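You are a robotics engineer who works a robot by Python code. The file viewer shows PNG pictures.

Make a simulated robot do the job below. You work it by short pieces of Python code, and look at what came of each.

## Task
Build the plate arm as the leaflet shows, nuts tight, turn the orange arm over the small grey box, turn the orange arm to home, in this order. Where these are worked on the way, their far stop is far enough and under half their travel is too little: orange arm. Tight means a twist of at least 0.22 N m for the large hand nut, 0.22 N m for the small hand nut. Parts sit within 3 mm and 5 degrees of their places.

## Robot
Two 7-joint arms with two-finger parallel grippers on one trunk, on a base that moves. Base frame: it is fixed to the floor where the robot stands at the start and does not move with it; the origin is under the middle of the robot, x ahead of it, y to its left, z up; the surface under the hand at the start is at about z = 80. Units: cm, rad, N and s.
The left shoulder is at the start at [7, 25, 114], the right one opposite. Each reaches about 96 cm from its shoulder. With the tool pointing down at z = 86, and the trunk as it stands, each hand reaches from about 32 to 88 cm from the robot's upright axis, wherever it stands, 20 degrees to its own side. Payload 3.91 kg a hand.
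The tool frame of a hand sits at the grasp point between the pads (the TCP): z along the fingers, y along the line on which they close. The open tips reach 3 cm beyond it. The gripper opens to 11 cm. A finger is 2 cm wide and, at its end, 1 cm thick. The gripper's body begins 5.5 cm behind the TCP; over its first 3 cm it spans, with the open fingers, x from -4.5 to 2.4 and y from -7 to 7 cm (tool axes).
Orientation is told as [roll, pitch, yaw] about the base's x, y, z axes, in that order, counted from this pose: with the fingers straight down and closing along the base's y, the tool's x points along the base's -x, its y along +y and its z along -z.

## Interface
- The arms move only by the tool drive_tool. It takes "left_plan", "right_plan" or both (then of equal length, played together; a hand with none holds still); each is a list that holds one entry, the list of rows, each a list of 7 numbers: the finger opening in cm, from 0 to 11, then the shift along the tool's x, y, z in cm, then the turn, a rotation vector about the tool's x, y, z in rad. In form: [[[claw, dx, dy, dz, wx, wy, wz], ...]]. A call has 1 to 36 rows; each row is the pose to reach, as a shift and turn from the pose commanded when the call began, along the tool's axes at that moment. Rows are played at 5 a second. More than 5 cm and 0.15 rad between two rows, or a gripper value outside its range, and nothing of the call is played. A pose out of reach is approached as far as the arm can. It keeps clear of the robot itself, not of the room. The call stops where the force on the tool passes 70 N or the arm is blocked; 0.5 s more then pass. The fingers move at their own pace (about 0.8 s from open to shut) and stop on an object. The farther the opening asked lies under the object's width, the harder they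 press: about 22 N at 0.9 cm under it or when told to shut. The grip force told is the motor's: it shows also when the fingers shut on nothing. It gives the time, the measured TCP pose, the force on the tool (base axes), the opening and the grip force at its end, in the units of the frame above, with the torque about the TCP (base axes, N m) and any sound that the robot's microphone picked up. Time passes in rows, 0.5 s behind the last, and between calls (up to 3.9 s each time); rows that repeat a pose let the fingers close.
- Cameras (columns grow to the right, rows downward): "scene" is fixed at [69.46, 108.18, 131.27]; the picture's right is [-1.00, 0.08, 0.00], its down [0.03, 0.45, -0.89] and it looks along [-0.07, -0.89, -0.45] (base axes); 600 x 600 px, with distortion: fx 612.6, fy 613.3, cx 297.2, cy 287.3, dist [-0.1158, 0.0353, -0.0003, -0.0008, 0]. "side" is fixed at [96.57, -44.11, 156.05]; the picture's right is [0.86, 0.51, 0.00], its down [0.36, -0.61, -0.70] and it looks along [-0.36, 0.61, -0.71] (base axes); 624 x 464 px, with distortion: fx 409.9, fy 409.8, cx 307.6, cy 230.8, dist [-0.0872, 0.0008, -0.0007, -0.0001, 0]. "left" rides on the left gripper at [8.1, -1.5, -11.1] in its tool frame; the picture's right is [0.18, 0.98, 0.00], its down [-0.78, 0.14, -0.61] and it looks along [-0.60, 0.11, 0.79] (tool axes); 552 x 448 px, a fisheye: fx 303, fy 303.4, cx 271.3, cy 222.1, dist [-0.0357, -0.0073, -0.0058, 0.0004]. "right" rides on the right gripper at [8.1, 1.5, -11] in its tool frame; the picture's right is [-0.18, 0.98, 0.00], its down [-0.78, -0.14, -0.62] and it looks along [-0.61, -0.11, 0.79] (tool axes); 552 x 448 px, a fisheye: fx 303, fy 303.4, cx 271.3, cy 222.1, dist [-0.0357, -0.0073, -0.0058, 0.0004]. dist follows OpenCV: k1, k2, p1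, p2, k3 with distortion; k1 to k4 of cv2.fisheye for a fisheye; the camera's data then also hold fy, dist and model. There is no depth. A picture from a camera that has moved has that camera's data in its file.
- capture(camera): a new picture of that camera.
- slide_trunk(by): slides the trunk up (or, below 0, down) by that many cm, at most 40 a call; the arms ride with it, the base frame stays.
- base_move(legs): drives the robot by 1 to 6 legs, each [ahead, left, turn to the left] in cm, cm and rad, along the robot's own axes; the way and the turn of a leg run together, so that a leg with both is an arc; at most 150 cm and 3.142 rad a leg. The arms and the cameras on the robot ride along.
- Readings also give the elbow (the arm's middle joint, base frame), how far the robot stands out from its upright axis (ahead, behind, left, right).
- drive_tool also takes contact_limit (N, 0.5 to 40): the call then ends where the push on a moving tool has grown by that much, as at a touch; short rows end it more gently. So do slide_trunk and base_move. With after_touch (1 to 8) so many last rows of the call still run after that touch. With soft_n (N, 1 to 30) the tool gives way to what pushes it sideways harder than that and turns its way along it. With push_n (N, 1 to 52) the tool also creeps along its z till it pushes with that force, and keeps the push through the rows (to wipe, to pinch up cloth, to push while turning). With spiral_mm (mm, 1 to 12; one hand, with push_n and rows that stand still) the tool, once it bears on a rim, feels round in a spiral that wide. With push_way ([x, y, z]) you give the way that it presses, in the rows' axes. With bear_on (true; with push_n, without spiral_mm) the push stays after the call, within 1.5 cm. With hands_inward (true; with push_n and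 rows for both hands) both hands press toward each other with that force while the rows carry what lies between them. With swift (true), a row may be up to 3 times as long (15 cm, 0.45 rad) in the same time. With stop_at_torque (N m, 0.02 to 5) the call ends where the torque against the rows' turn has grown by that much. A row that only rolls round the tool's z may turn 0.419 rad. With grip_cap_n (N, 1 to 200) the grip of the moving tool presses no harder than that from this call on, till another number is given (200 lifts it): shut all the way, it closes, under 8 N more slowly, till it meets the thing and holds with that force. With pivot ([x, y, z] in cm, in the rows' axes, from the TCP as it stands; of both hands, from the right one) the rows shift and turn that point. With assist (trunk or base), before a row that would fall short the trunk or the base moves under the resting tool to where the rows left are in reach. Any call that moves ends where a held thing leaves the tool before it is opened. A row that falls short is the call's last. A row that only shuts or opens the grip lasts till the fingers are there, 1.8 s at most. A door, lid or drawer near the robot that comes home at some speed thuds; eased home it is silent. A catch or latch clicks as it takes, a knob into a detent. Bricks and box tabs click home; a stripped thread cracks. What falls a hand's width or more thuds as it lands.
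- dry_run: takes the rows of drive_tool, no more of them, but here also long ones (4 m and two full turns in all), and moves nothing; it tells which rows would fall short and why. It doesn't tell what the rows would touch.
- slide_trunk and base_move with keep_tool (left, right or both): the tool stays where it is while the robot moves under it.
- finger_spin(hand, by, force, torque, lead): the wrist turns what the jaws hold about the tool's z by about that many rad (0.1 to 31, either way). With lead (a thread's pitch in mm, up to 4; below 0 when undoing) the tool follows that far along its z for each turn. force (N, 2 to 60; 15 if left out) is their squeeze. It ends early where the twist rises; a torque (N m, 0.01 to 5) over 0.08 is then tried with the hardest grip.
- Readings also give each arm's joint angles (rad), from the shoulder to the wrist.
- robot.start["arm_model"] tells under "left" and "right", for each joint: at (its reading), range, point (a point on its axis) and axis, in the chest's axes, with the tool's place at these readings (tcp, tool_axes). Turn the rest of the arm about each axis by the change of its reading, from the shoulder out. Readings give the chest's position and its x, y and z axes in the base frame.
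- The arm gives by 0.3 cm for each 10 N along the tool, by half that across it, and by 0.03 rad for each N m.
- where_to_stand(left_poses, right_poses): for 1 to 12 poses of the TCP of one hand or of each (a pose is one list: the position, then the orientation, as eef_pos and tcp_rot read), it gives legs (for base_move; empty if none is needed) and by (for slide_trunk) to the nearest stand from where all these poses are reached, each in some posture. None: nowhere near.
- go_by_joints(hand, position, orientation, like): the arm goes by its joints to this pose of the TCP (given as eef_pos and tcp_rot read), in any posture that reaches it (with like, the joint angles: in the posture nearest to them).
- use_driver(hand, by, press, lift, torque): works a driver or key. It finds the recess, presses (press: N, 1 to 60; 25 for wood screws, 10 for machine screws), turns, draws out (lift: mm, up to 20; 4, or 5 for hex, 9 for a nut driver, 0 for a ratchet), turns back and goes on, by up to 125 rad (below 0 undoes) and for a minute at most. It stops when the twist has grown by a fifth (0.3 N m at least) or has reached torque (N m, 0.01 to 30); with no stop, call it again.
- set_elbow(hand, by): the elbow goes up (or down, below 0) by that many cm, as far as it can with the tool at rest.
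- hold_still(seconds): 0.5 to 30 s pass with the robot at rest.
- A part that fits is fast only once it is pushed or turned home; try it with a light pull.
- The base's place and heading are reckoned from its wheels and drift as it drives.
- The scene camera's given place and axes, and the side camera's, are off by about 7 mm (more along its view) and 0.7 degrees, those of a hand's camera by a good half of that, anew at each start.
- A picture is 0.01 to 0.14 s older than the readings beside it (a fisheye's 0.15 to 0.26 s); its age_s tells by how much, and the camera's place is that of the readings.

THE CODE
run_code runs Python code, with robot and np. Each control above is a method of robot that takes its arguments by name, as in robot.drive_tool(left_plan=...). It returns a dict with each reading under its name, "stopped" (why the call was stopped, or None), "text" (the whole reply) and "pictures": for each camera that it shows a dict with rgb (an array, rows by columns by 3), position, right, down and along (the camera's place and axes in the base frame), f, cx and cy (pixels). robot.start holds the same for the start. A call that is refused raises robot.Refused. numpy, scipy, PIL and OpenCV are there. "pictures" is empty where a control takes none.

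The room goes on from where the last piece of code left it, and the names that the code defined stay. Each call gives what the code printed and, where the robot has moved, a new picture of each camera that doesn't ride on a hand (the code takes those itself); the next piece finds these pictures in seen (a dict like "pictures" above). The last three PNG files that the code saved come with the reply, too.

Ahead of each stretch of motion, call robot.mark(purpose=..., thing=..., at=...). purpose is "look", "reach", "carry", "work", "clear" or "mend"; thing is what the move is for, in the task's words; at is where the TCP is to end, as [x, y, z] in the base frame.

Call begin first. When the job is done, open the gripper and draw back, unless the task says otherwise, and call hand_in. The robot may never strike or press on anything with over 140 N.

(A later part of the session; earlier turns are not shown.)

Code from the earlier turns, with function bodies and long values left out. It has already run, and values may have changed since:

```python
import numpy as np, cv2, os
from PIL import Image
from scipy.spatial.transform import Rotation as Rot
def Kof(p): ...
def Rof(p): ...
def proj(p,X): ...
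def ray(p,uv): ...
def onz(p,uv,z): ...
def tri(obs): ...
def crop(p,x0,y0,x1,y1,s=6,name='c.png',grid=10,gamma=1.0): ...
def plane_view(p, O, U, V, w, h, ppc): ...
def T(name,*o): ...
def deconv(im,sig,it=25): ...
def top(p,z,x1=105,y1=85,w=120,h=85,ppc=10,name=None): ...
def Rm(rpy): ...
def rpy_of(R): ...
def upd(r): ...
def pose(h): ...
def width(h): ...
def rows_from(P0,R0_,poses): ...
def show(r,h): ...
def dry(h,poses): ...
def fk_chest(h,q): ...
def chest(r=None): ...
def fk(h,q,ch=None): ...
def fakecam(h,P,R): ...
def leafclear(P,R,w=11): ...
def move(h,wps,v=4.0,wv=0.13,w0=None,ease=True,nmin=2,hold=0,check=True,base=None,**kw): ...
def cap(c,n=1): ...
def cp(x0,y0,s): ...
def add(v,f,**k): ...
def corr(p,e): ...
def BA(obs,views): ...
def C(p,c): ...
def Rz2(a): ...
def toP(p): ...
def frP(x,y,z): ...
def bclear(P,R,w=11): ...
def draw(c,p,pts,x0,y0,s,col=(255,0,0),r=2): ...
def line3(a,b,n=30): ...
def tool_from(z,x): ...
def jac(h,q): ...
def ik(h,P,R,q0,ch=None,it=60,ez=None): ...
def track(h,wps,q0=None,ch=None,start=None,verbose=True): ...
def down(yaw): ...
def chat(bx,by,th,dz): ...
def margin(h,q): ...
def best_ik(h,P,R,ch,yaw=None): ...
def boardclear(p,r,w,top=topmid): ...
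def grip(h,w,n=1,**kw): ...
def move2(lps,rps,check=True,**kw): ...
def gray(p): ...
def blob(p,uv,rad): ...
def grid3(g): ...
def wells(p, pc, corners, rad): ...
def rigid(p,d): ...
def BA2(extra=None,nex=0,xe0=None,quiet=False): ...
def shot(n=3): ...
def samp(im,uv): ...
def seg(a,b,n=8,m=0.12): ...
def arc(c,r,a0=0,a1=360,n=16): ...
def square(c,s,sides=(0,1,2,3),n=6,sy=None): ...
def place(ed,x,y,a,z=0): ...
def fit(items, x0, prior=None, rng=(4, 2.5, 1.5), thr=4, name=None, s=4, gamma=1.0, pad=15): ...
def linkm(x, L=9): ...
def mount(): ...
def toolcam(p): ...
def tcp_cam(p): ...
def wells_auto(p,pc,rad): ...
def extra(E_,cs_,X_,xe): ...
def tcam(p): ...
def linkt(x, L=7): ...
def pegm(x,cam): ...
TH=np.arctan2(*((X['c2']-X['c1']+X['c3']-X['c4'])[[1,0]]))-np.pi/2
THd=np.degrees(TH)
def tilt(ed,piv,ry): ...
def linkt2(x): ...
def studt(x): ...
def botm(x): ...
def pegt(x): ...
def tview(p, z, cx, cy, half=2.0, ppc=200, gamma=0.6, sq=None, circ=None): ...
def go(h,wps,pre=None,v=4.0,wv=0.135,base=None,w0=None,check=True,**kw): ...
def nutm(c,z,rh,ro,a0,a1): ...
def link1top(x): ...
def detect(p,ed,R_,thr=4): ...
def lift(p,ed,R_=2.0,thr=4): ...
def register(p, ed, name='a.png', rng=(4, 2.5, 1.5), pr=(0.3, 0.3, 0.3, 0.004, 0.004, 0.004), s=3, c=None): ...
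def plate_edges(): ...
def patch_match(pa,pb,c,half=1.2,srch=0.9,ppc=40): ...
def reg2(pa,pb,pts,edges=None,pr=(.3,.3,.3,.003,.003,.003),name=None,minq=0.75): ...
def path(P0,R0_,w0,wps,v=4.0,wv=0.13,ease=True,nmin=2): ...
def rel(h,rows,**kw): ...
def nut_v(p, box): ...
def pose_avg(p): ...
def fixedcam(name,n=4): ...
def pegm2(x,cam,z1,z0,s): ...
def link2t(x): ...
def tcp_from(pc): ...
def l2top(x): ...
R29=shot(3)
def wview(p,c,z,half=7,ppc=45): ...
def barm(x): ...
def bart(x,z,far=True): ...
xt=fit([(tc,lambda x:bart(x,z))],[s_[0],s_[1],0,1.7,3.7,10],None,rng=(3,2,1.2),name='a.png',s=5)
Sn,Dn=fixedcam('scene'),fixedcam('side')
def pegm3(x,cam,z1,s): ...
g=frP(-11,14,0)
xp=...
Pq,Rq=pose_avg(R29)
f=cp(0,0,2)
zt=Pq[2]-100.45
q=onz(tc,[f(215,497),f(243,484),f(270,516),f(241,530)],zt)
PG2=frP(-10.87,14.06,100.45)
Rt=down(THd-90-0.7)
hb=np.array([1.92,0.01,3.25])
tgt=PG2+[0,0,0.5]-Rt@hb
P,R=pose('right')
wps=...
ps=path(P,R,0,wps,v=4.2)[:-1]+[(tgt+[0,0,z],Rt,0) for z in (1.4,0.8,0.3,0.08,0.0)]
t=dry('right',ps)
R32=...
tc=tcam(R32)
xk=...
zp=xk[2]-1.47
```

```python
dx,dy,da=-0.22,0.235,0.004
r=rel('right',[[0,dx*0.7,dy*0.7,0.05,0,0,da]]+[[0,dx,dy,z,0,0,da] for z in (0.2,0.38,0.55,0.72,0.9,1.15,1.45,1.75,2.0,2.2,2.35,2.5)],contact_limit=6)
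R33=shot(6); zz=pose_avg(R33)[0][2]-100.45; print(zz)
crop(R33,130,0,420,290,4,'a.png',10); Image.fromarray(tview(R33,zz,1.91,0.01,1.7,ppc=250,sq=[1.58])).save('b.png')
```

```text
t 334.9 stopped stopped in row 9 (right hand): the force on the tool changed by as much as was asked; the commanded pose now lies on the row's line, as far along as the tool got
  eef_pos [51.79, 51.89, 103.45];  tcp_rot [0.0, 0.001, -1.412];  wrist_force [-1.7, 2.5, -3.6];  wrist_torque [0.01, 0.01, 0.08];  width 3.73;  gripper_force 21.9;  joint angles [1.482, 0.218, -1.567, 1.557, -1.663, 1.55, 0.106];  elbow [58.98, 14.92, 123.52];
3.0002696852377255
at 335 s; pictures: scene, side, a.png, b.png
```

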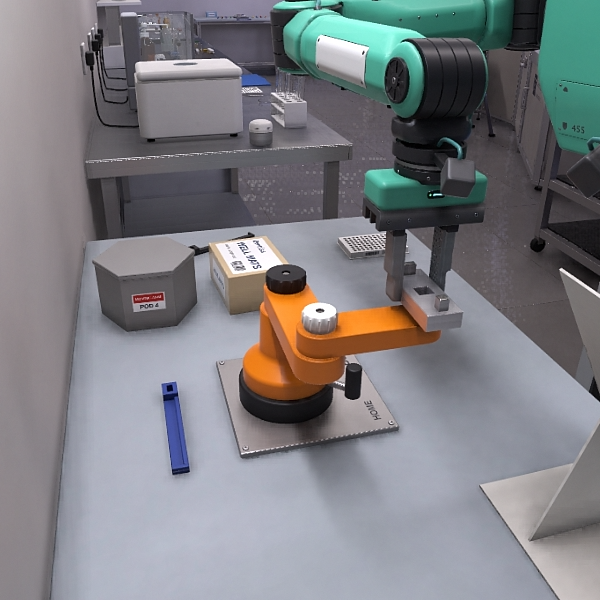

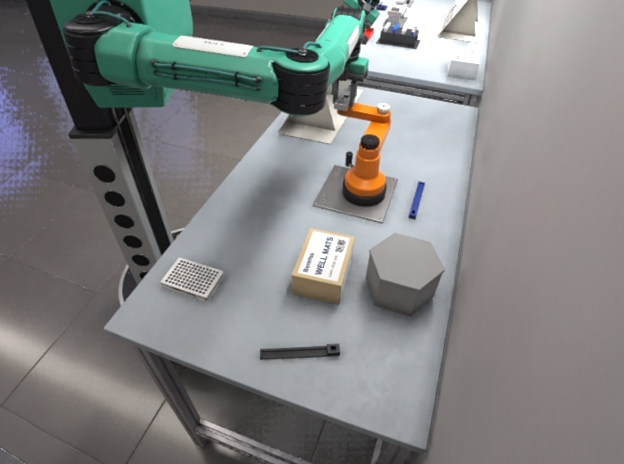

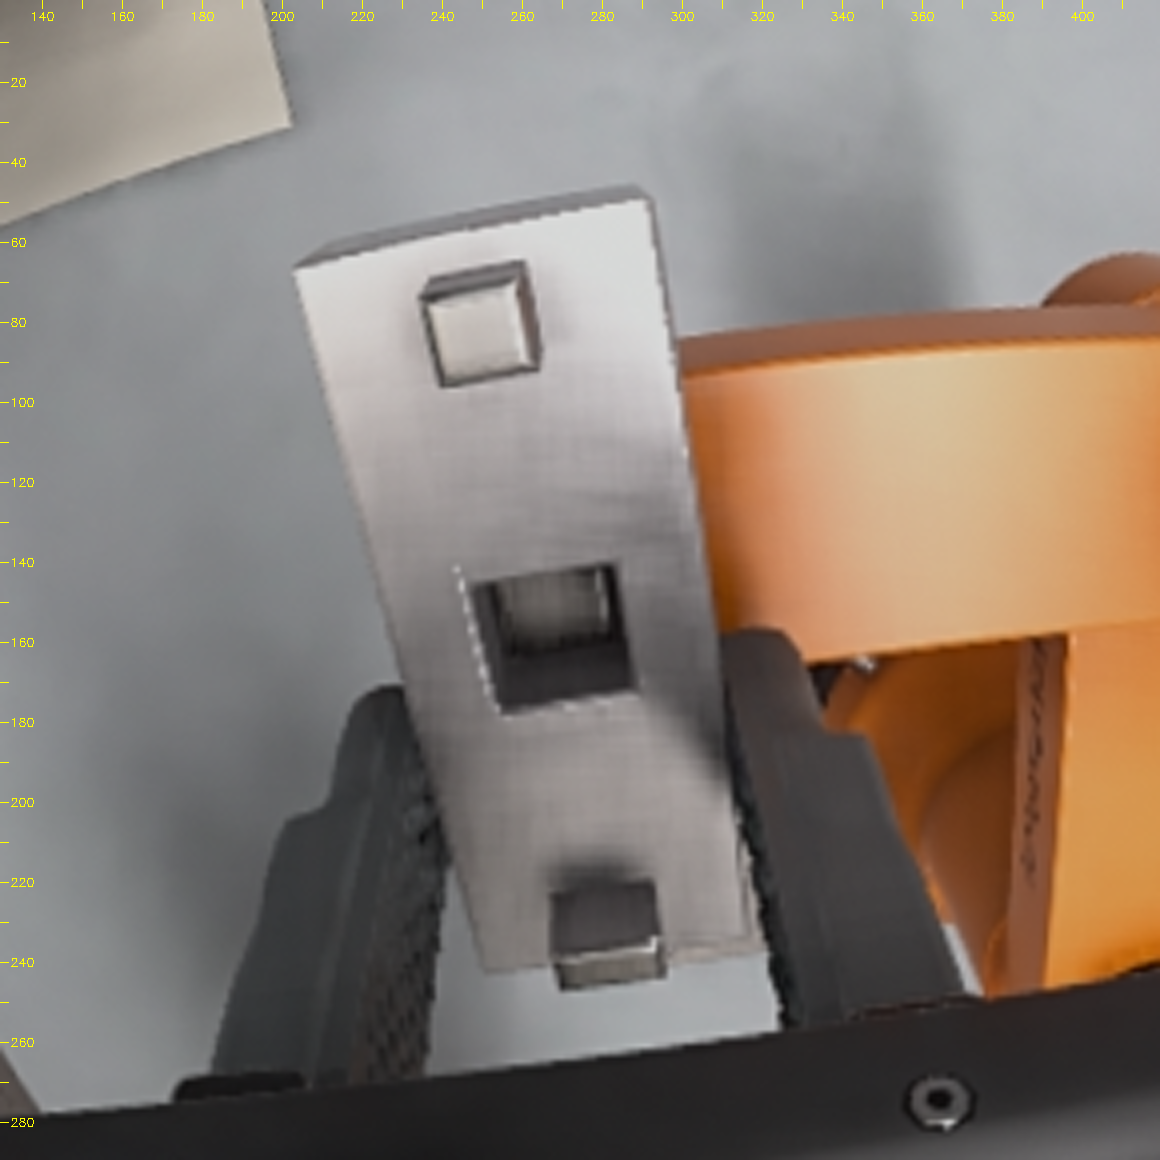

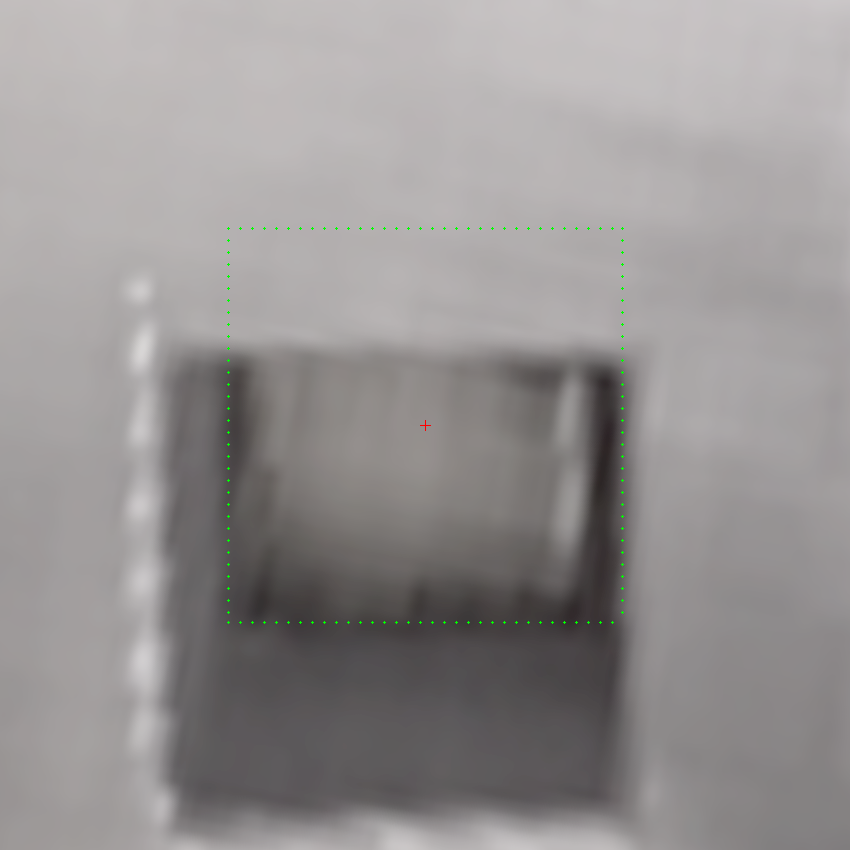

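```python
tc=tcam(R33)
xb=fit([(tc,lambda x:bart(np.r_[x[:3],xt[3:]],x[3],False))],[1.92,0,0,1.62],None,rng=(2,1.2))
def l2ed(x): return place([seg((2.27,2.8,2.28),(2.27,8.5,2.28),14,0),seg((2.22,2.8,0.0),(2.22,9,0.0),14,0),seg((-2.26,4.3,0.04),(-2.26,7.8,0.04),12,0)],x[0],0.0,x[1],x[2])
xk2=fit([(tc,l2ed)],[1.9,0,4.5],[1,.1,.3],rng=(2.5,1.5))
P,R=tcp_cam(R32); pegW=P+R@np.array([1.68,0.25,3.95]); R32c=C(R32,'right')
ed32=[(P+p@R.T,t@R.T) for p,t in l2ed([1.713,0.001,5.416])+[seg((-2.5,8.65,7.75),(-7,8.65,7.75),12,0),seg((-2.5,8.6,10.35),(-6,8.6,10.35),12,0),arc((1.7,11.25,3.6),1.6,200,330,12)]]
ed32=lift(R32c,ed32,3.0)
f=cp(130,0,4)
Tm=reg2(R32,R33,[(onz(R32c,[f(306,127)],80.2)[0],1.5),(onz(R32c,[f(1025,720)],95.2)[0],0.8)],edges=ed32,pr=(.3,.3,.3,.003,.003,.005),minq=0.8); P,R=tcp_cam(R33); print(R.T@(Tm(pegW)-P))
c=crop(R33,230,30,500,290,4,None,10); draw(c,C(R33,'right'),Tm(ed32[0][0]),230,30,4,(0,255,0),1); Image.fromarray(c).save('a.png')
crop(cap('scene',4),370,250,480,360,8,'b.png',10);
```

```text
fit [ 1.903  0.005 -0.002  1.666] med px 0.18 n ['45/48']
fit [ 1.868e+00 -3.000e-03  4.349e+00] med px 0.1 n ['40/40']
   [44.3 59.8 80.2] [0.14 0.06] 0.98
   [60.6 48.4 95.2] [ 0.1 -0. ] 0.97
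reg [ 0.0339  0.0284 -0.0024  0.0002 -0.0042  0.0011] res [[-0.1, 0.3], [-0.1, -0.2]]
[ 1.8672824  -0.01489094  2.91402789]
at 335 s; pictures: a.png, b.png
```

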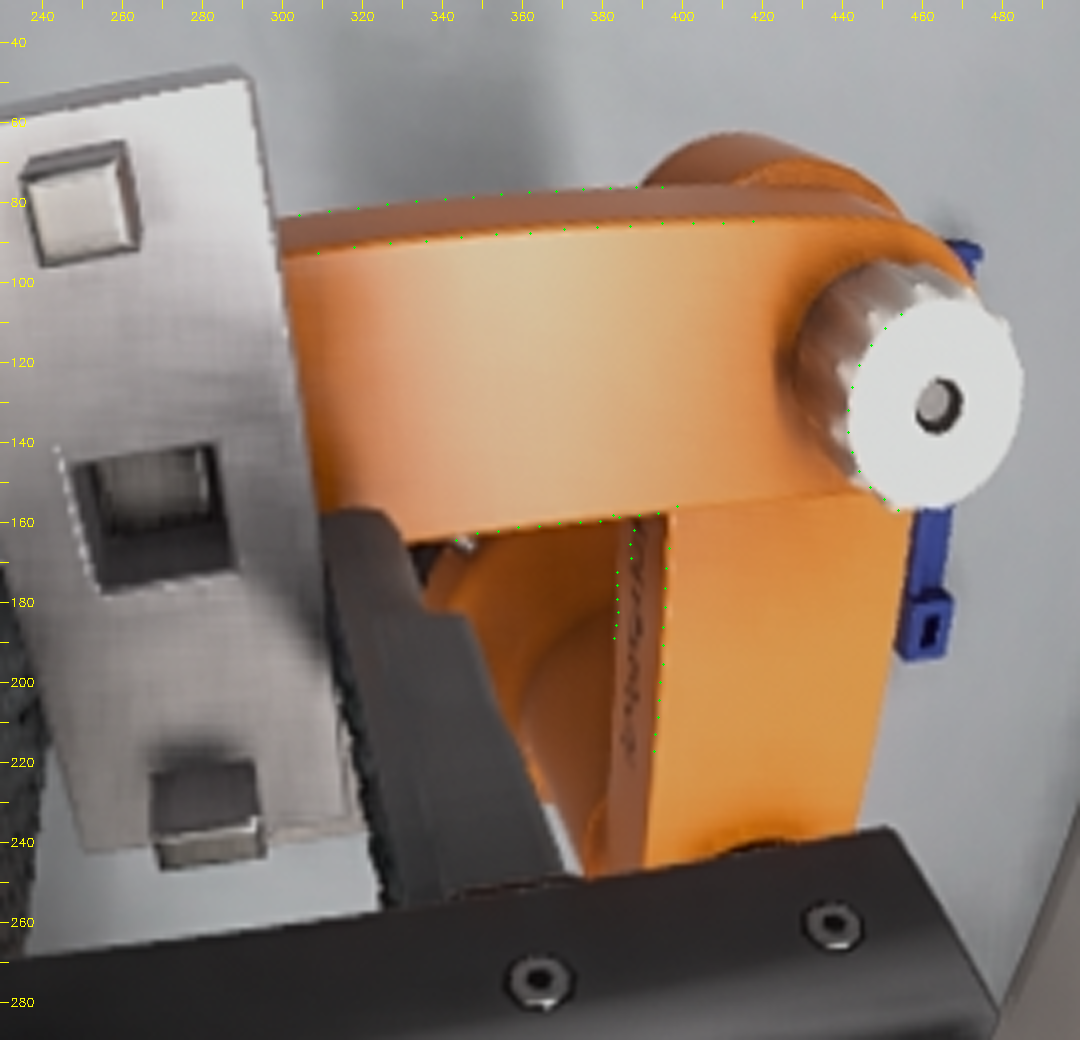

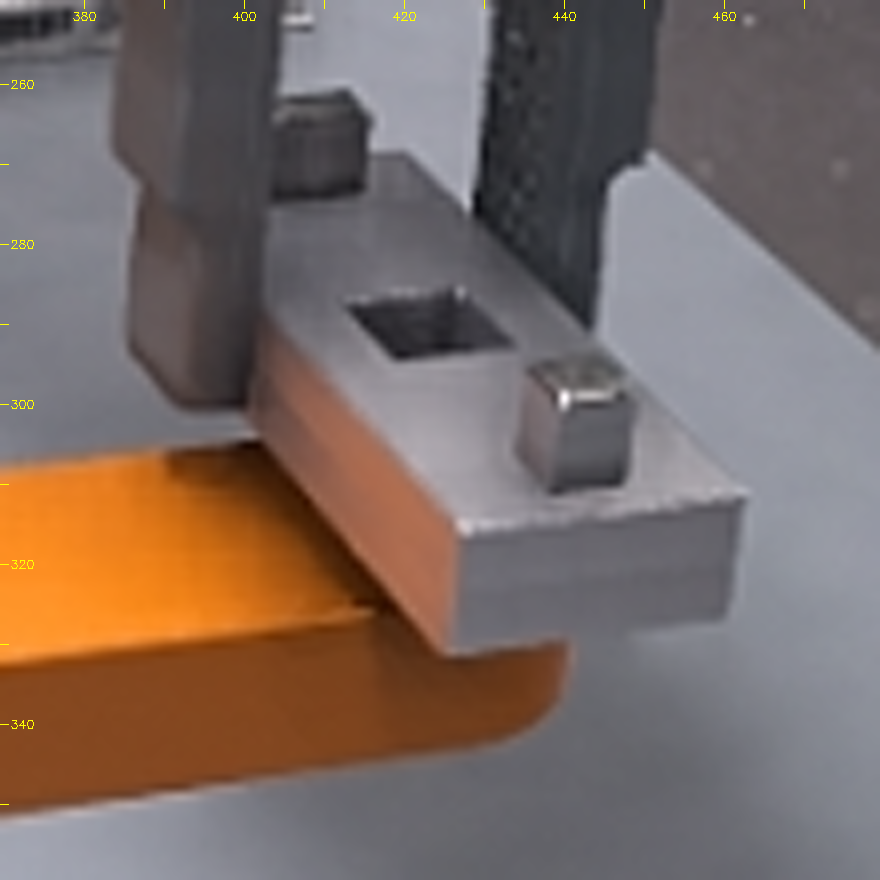

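```python
r=rel('right',[[0,0.02,-0.015,z,0,0,-0.002] for z in (0.15,0.35,0.55,0.75,0.95,1.15,1.35,1.55,1.75,1.9)],contact_limit=18)
print([l for l in r['text'].split('\n') if 'sound' in l or 'click' in l or 'heard' in l])
R34=shot(6); tc=tcam(R34)
xb=fit([(tc,lambda x:bart(np.r_[x[:3],xt[3:]],x[3],False))],[1.92,0,0,1.62],None,rng=(3,2,1.2))
xk2=fit([(tc,l2ed)],[1.9,0,pose_avg(R34)[0][2]-99.0],[1,.1,.3],rng=(3,2.5,1.5)); print('top to link',xk2[2]-xb[3])
crop(R34,130,0,420,290,4,'a.png',10); crop(cap('scene',4),370,250,480,360,8,'b.png',10);
```

```text
t 337.6 stopped stopped in row 10 (right hand): the force on the tool changed by as much as was asked; the commanded pose now lies on the row's line, as far along as the tool got
  eef_pos [51.84, 51.89, 102.73];  tcp_rot [0.0, 0.004, -1.41];  wrist_force [-0.1, 1.2, 1.0];  wrist_torque [-0.06, 0.03, 0.01];  width 3.73;  gripper_force 21.6;  joint angles [1.473, 0.218, -1.573, 1.552, -1.67, 1.541, 0.103];  elbow [59.31, 15.23, 123.33];
[]
fit [ 1.814 -0.006 -0.002  1.59 ] med px 0.23 n ['46/48']
fit [ 1.892 -0.     3.702] med px 0.2 n ['40/40']
top to link 2.1120803833770285
at 338 s; pictures: scene, side, a.png, b.png
```

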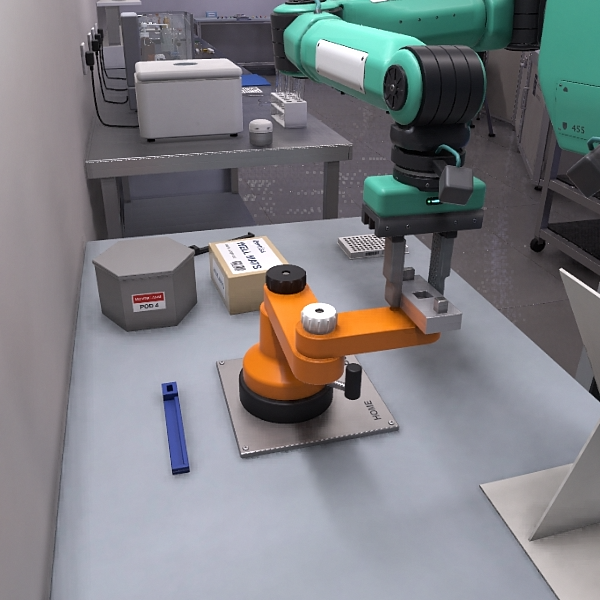

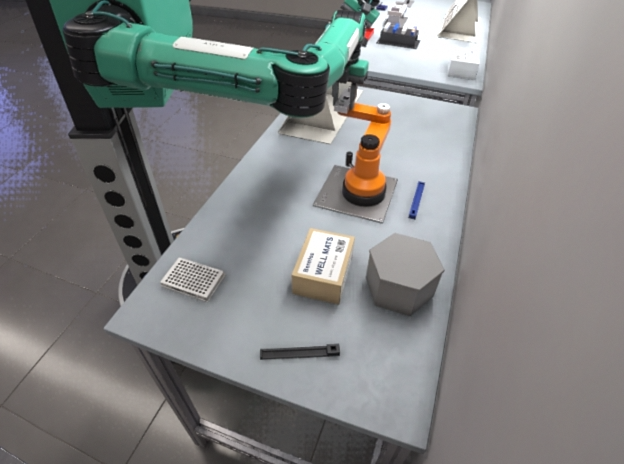

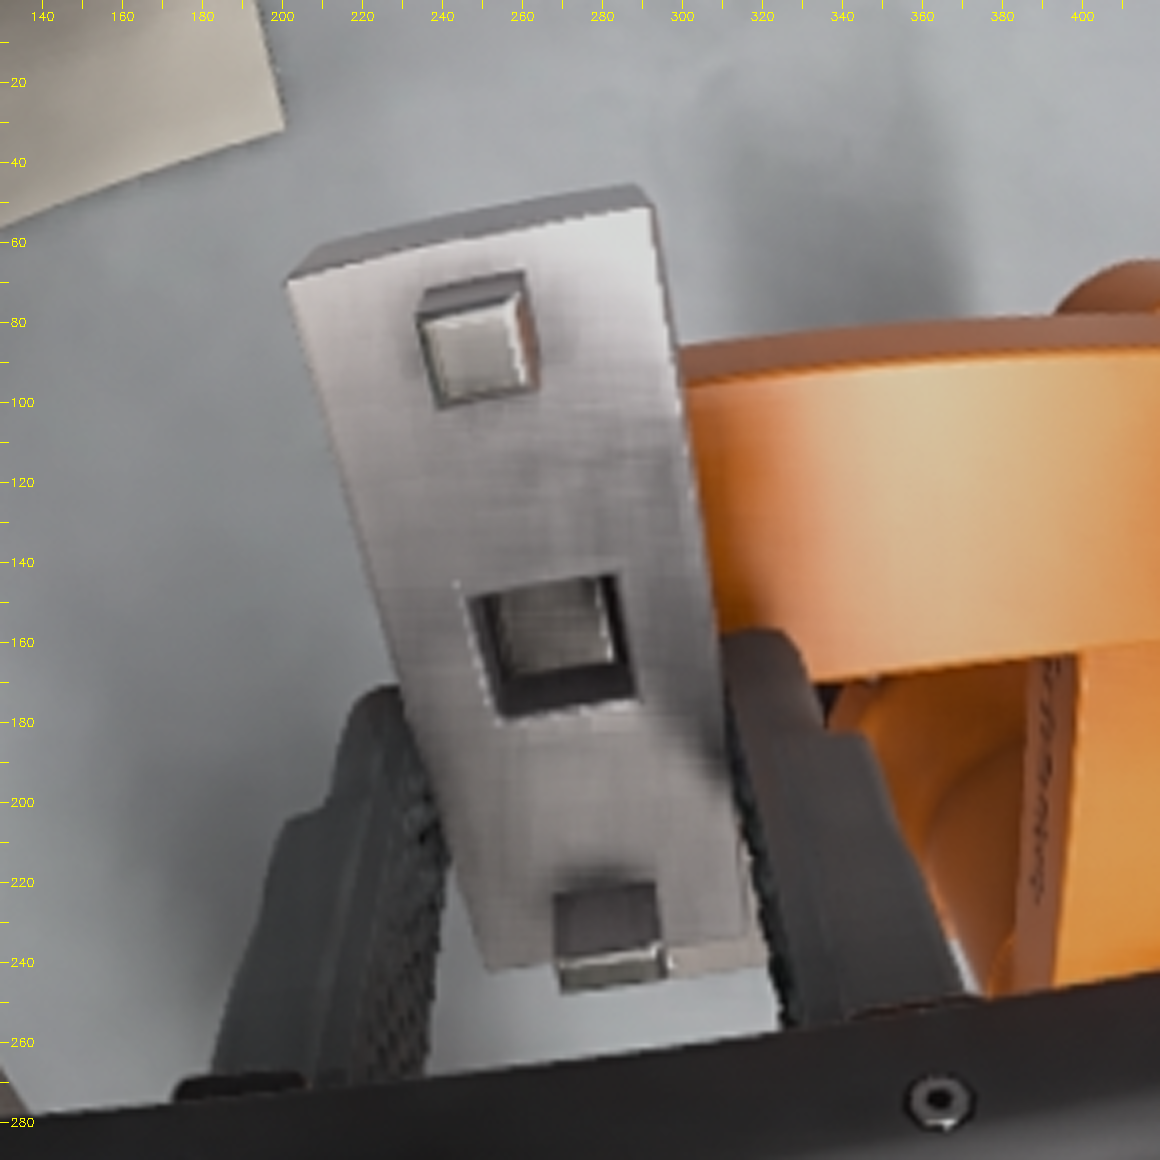

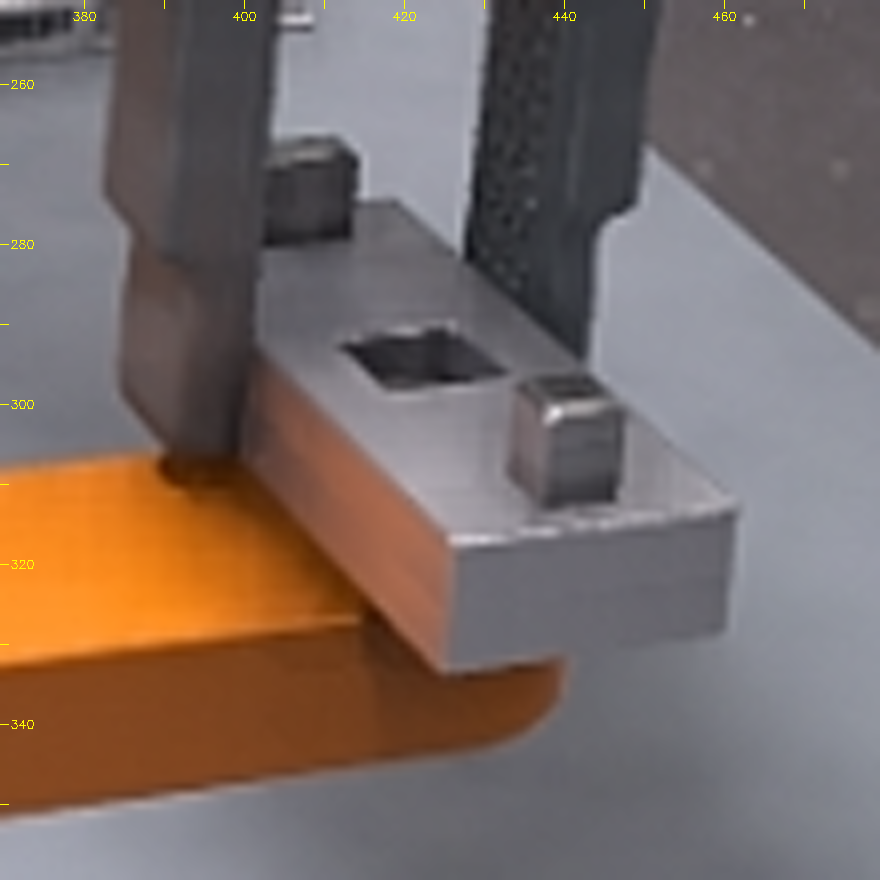

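```python
def bart2(x):
    ed=bart(np.r_[x[:3],xt[3:]],x[3],False)+place([seg((-4.89,-1.8,0),(-4.89,-0.8,0),4),seg((-4.89,0.9,0),(-4.89,1.8,0),4)],x[0],x[1],x[2],x[3])
    return tilt(ed,(x[0],x[1],x[3]),x[4])
for p in (R32,R33,R34):
    xb=fit([(tcam(p),bart2)],[1.88,0,0,1.62,0.0 if p is not R34 else 0.05],None,rng=(3,2,1.2),name='a.png',s=4)
print(r['text'])
```

```text
fit [ 1.903  0.011 -0.004  1.618 -0.015] med px 0.19 n ['55/56']
fit [ 1.9    0.007 -0.003  1.653 -0.02 ] med px 0.24 n ['55/56']
fit [ 1.827e+00 -6.000e-03 -1.000e-03  1.574e+00  2.500e-02] med px 0.2 n ['52/56']
time: 337.6
left_eef_pos: [38.33, 79.99, 109.94]
left_tcp_rot: [0.522, 0.002, 1.744]
left_wrist_force: [-0.4, 1.1, -0.1]
left_wrist_torque: [-0.02, 0.02, -0.02]
left_width: 3.99
left_gripper_force: 0.0
left_joint angles: [1.679, 0.794, -1.745, 1.428, 1.82, -1.979, 1.901]
left_elbow: [10.36, 84.26, 129.89]
right_eef_pos: [51.84, 51.89, 102.73]
right_tcp_rot: [0.0, 0.004, -1.41]
right_wrist_force: [-0.1, 1.2, 1.0]
right_wrist_torque: [-0.06, 0.03, 0.01]
right_width: 3.73
right_gripper_force: 21.6
right_joint angles: [1.473, 0.218, -1.573, 1.552, -1.67, 1.541, 0.103]
right_elbow: [59.31, 15.23, 123.33]
right joints allow a turn about the tool's z of: [2.967, -2.967]
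trunk travel left (down, up): [-70.5, 23.5]
robot x, y, heading: [3.34, 20.74, 0.494]
stands out: [74.6, 29.0, 60.1, 37.8]
chest position: [3.67, 21.38, 127.0]
chest axes: [[0.8794, 0.4761, -0.0043], [-0.4761, 0.8794, -0.0014], [0.0031, 0.0033, 1.0]]
stopped in row 10 (right hand): the force on the tool changed by as much as was asked; the commanded pose now lies on the row's line, as far along as the tool got
at 338 s; pictures: a.png
```

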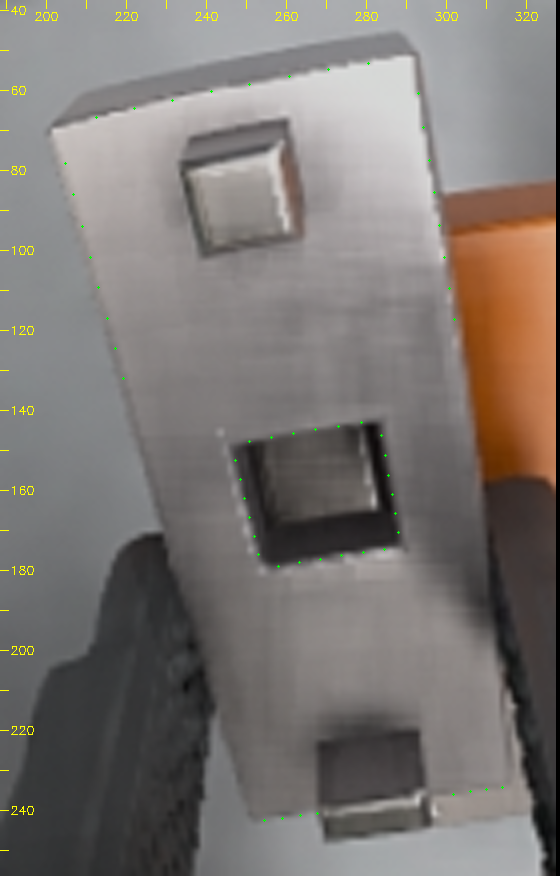

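```python
P,R=pose('right')
robot.mark(purpose='work',thing='grey crossbar, press it home',at=(P+R@np.array([1.85,0,-1.0])).round(1).tolist())
r=rel('right',[[4.6,0,0,0,0,0,0],[4.6,0.3,0,-0.7,0,0,0],[4.6,1.0,0,-1.6,0,0,0],[4.4,1.6,0,-2.05,0,0,0],[3.0,1.85,0,-2.1,0,0,0],[1.9,1.85,0,-2.1,0,0,0],[1.9,1.85,0,-2.05,0,0,0]])
R35=shot(4); tc=tcam(R35); crop(R35,130,0,420,290,4,'a.png',10)
def bart3(x):
    w,L=xt[4],xt[5]
    ed=[seg((L/2,-w/2,0),(L/2,w/2,0),8),seg((1.8,w/2,0),(L/2,w/2,0),8),seg((1.8,-w/2,0),(L/2,-w/2,0),8)]+square((0,0,0),1.693,(0,))
    return tilt(place(ed,x[0],x[1],x[2],x[3]),(x[0],x[1],x[3]),x[4])
xb=fit([(tc,bart3)],[0,0,0,3.65,0.03],[1,1,.1,.3,.02],rng=(4,2,1.2),name='b.png',s=4)
```

```text
t 340.2 stopped None
  eef_pos [51.63, 53.66, 104.66];  tcp_rot [-0.002, -0.002, -1.411];  wrist_force [0.0, 0.5, 0.2];  wrist_torque [0.02, 0.0, 0.0];  width 1.9;  gripper_force 0.0;  joint angles [1.497, 0.169, -1.555, 1.497, -1.644, 1.569, 0.094];  elbow [58.54, 16.9, 124.14];
fit [ 1.260e-01  5.500e-02 -1.000e-03  3.476e+00  7.100e-02] med px 0.2 n ['28/30']
at 340 s; pictures: scene, side, a.png, b.png
```

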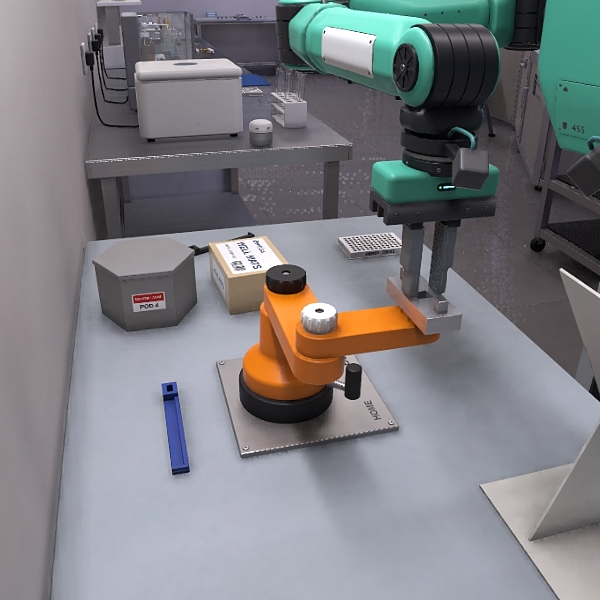

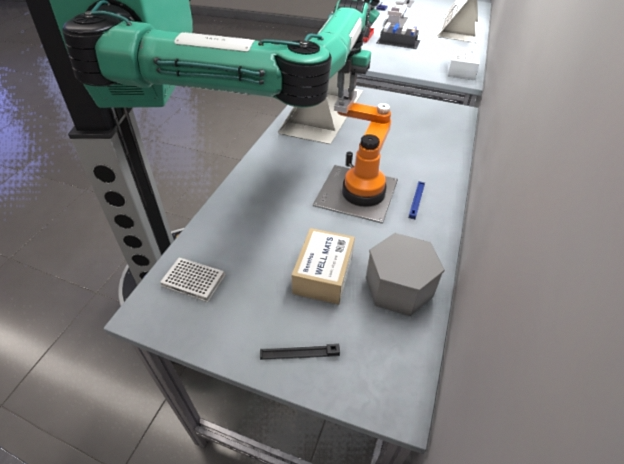

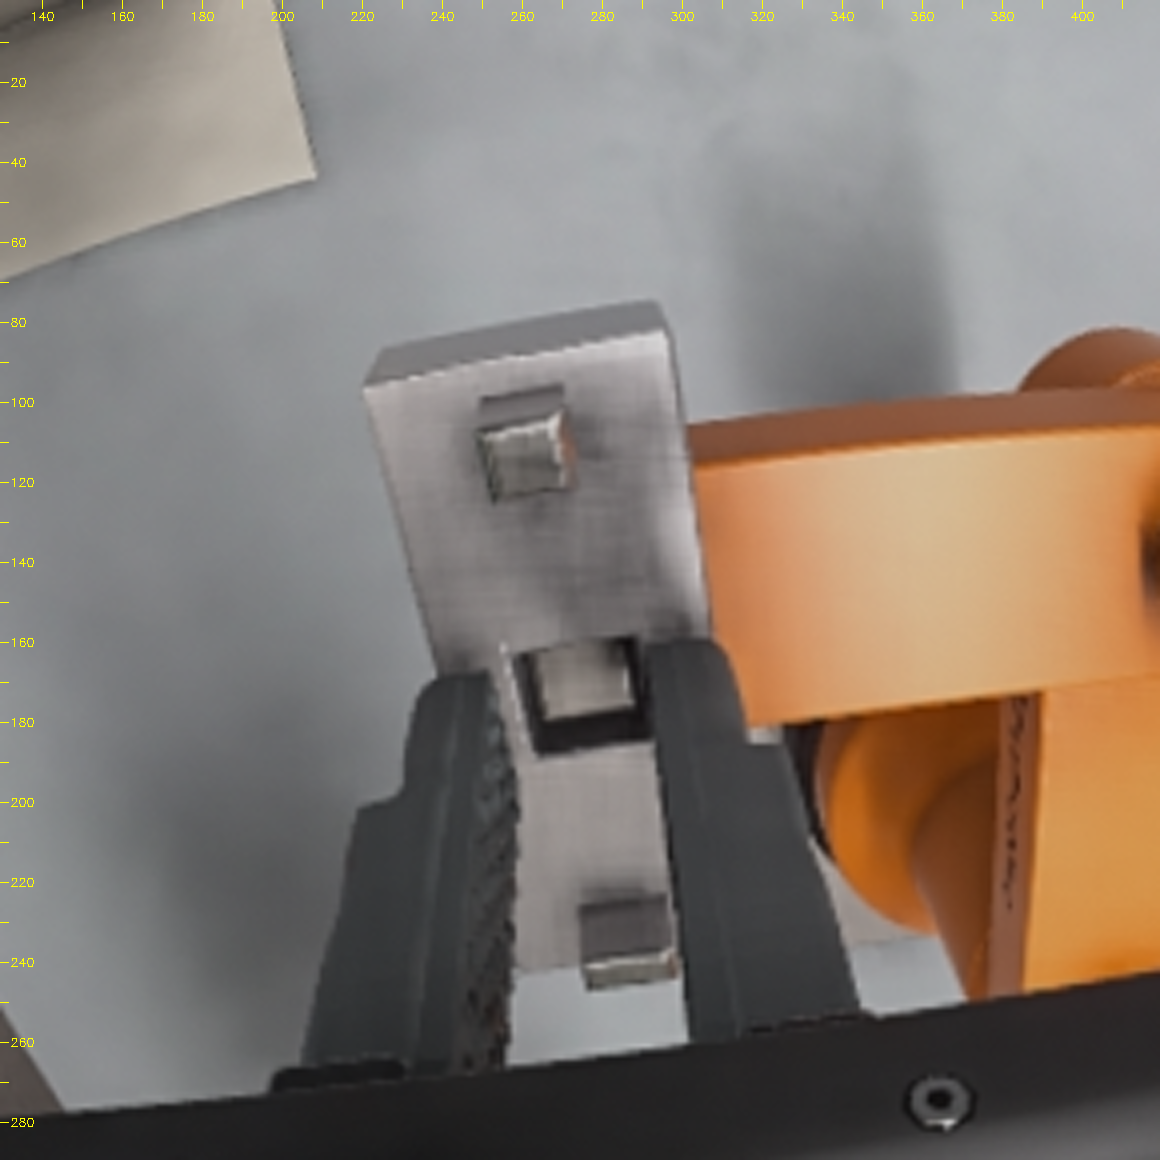

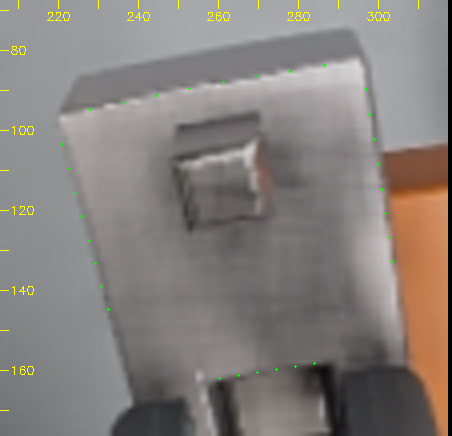

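```python
r=rel('right',[[1.9,0.08,0.04,z,0,0,0] for z in (0.2,0.45,0.7,0.95,1.2,1.45,1.7,1.95,2.2,2.45)],contact_limit=30)
print([l for l in r['text'].split('\n')][-2:],[k for k in r if k not in robot.start])
R36=shot(4); tc=tcam(R36); crop(R36,130,0,420,290,4,'a.png',10)
xb=fit([(tc,bart3)],[0,0,0,3.05,0.0],[1,1,.1,.3,.02],rng=(4,2,1.2))
xk2=fit([(tc,l2ed)],[0.0,0,pose_avg(R36)[0][2]-99.0],[1,.1,.3],rng=(3,2.5,1.5)); print('top to link',xk2[2]-xb[3])
crop(cap('scene',4),370,250,480,360,8,'b.png',10);
```

```text
t 342.9 stopped stopped in row 10 (right hand): the force on the tool changed by as much as was asked; the commanded pose now lies on the row's line, as far along as the tool got
  eef_pos [51.57, 53.93, 103.95];  tcp_rot [0.002, -0.001, -1.413];  wrist_force [0.6, 0.5, 4.5];  wrist_torque [0.03, 0.03, 0.04];  width 1.88;  gripper_force 0.1;  joint angles [1.491, 0.164, -1.562, 1.491, -1.656, 1.56, 0.093];  elbow [58.38, 17.3, 123.39];
['heard: snap', "stopped in row 10 (right hand): the force on the tool changed by as much as was asked; the commanded pose now lies on the row's line, as far along as the tool got"] ["right joints allow a turn about the tool's z of", 'heard', 'stopped in row 10 (right hand)']
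fit [-0.151 -0.131 -0.005  3.053 -0.091] med px 0.19 n ['28/30']
fit [-1.680e-01 -2.000e-03  5.059e+00] med px 0.11 n ['40/40']
top to link 2.00577555936379
at 343 s; pictures: scene, side, a.png, b.png
```

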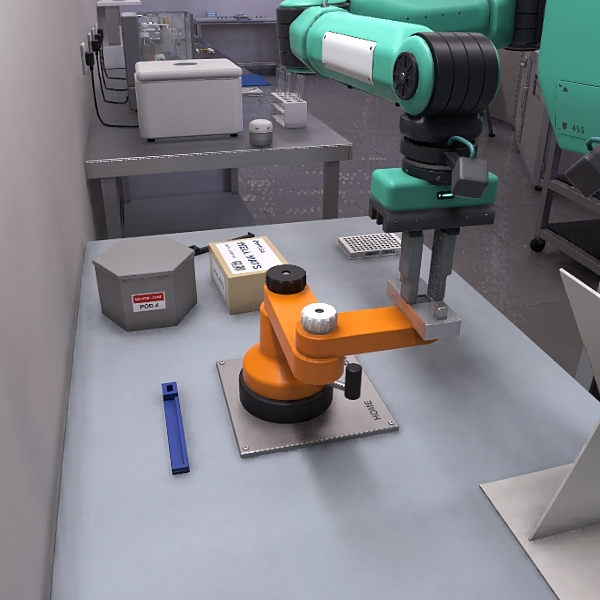

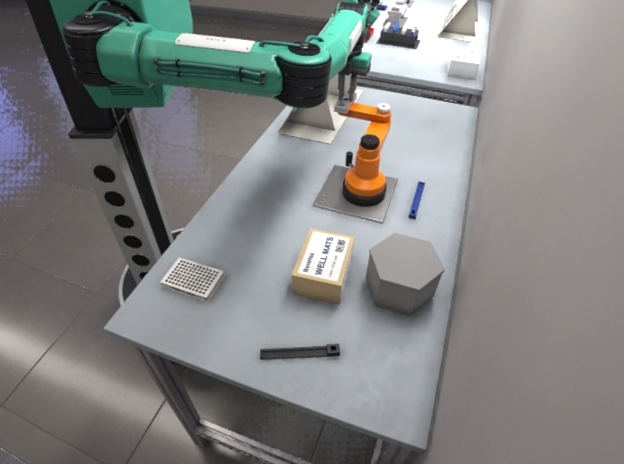

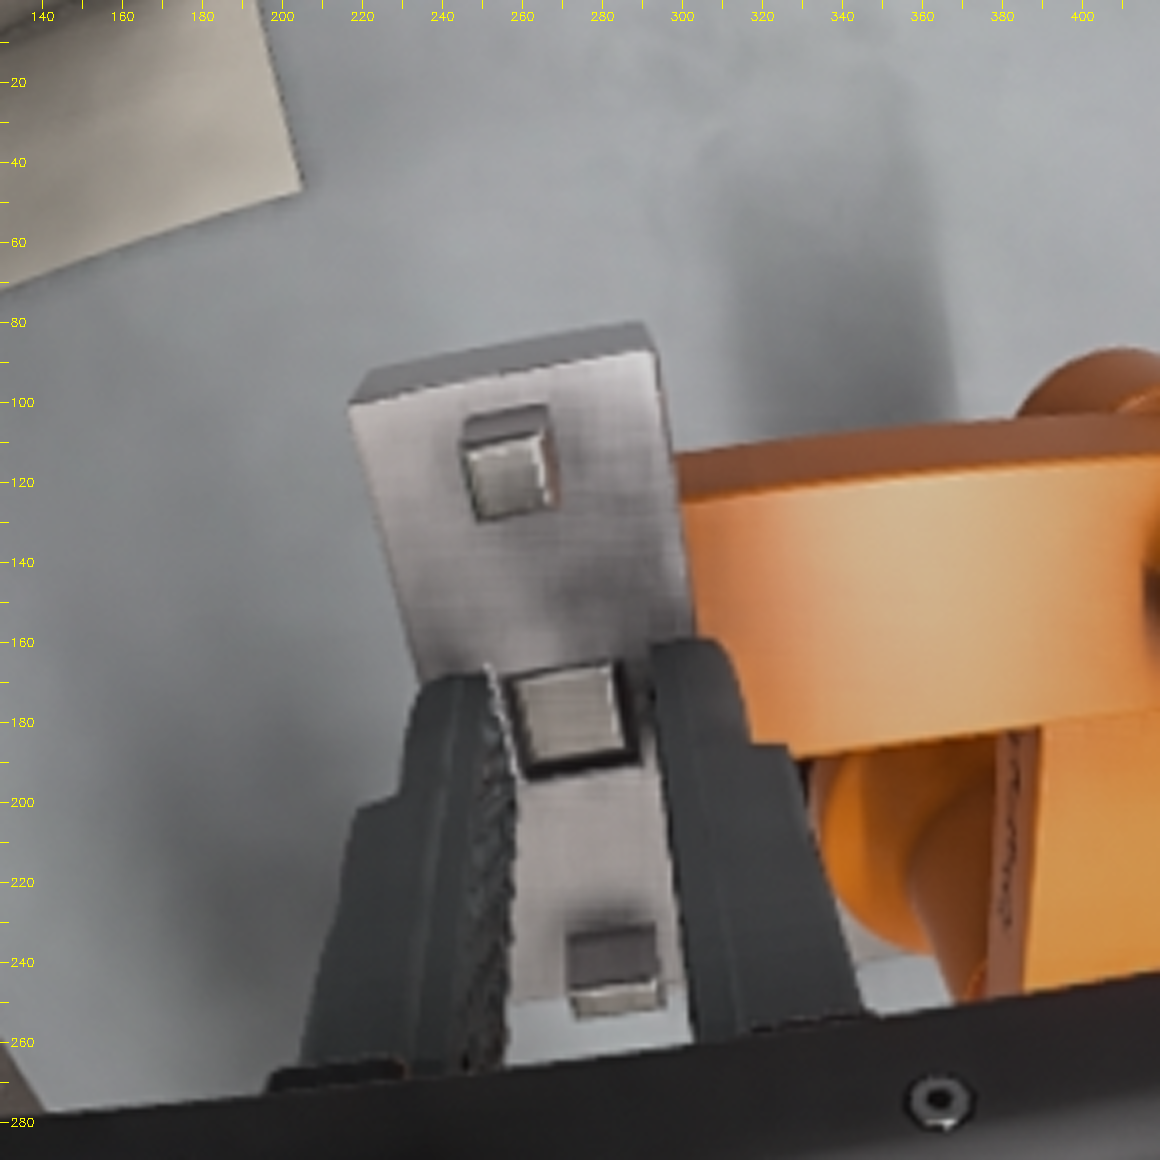

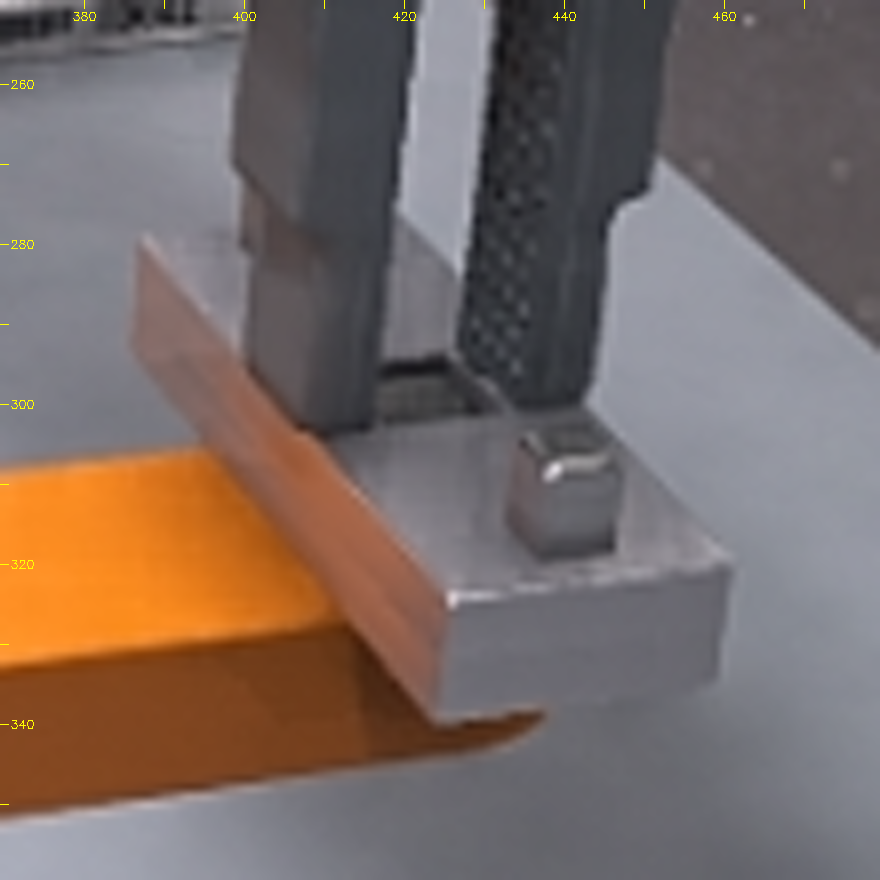

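```python
Sn=fixedcam('scene',8); R36=shot(6); R36c=C(R36,'right'); print(pose_avg(R36)[0],tcp_cam(R36)[0])
w,L=1.85,4.89
def rig(ed,x):  # x: x,y,z,yaw,rx,ry
    M=(Rot.from_euler('z',x[3])*Rot.from_rotvec([x[4],x[5],0])).as_matrix(); return [(p@M.T+x[:3],t@M.T) for p,t in ed]
def barS(x): h=x[6]; return rig([seg((w,-L,0),(w,L,0),16),seg((w,-L,-h),(w,L,-h),16),seg((w,L,0),(-w,L,0),8),seg((w,L,-h),(-w,L,-h),8),seg((-w,L,0),(-w,1.5,0),8),seg((-w,L,0),(-w,L,-h),4),seg((w,-L,0),(w,-L,-h),4)],x)
g=frP(-10.9,14.08,100.8)
xS=fit([(Sn,barS)],[g[0],g[1],100.8,TH-0.012,0,0,1.75],[.2,.05,.5,.02,.1,.1,.3],rng=(2.5,1.5,1.),name='a.png',s=9,pad=25)
def l2S(x): return place([seg((-2.5,2.25,0),(-8,2.25,0),12,0),seg((-2.5,2.27,-2.3),(-8,2.27,-2.3),12,0),seg((-3.5,-2.25,0),(-8,-2.25,0),12,0)],*frP(0.05,13.95,0)[:2],TH-0.012,x[0])
xL=fit([(Sn,l2S)],[98.97],None,rng=(1.5,1.)); print('gap',xS[2]-xS[6]-xL[0])
def barH(x): h=x[6]; return rig([seg((w,L,0),(-w,L,0),8),seg((w,L,-h),(-w,L,-h),8),seg((w,1.8,0),(w,L,0),8),seg((-w,1.8,0),(-w,L,0),8)]+square((0,0,0),1.693,(0,1,3))+[seg((-1.2,-L,0),(-0.8,-L,0),3)],x)
xH=fit([(R36c,barH)],[g[0],g[1],100.85,TH-0.012,0,0,xS[6]],[.5,.5,.5,.05,.1,.01,.02],rng=(4,2.5,1.5,1.),name='b.png',s=5)
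```

```text
[ 51.59949086  53.90399075 103.98565462] [ 51.62898171  53.8779815  104.02130924]
fit [ 5.14780e+01  5.39260e+01  1.00684e+02  1.74000e-01 -1.60000e-02
  2.40000e-02  1.75100e+00] med px 0.21 n ['63/64']
fit [98.891] med px 0.21 n ['36/36']
gap 0.041793947222174666
fit [ 5.1532e+01  5.3815e+01  1.0095e+02  1.7000e-01  1.9000e-02 -8.0000e-03
  1.7570e+00] med px 0.12 n ['45/53']
at 343 s; pictures: a.png, b.png
```

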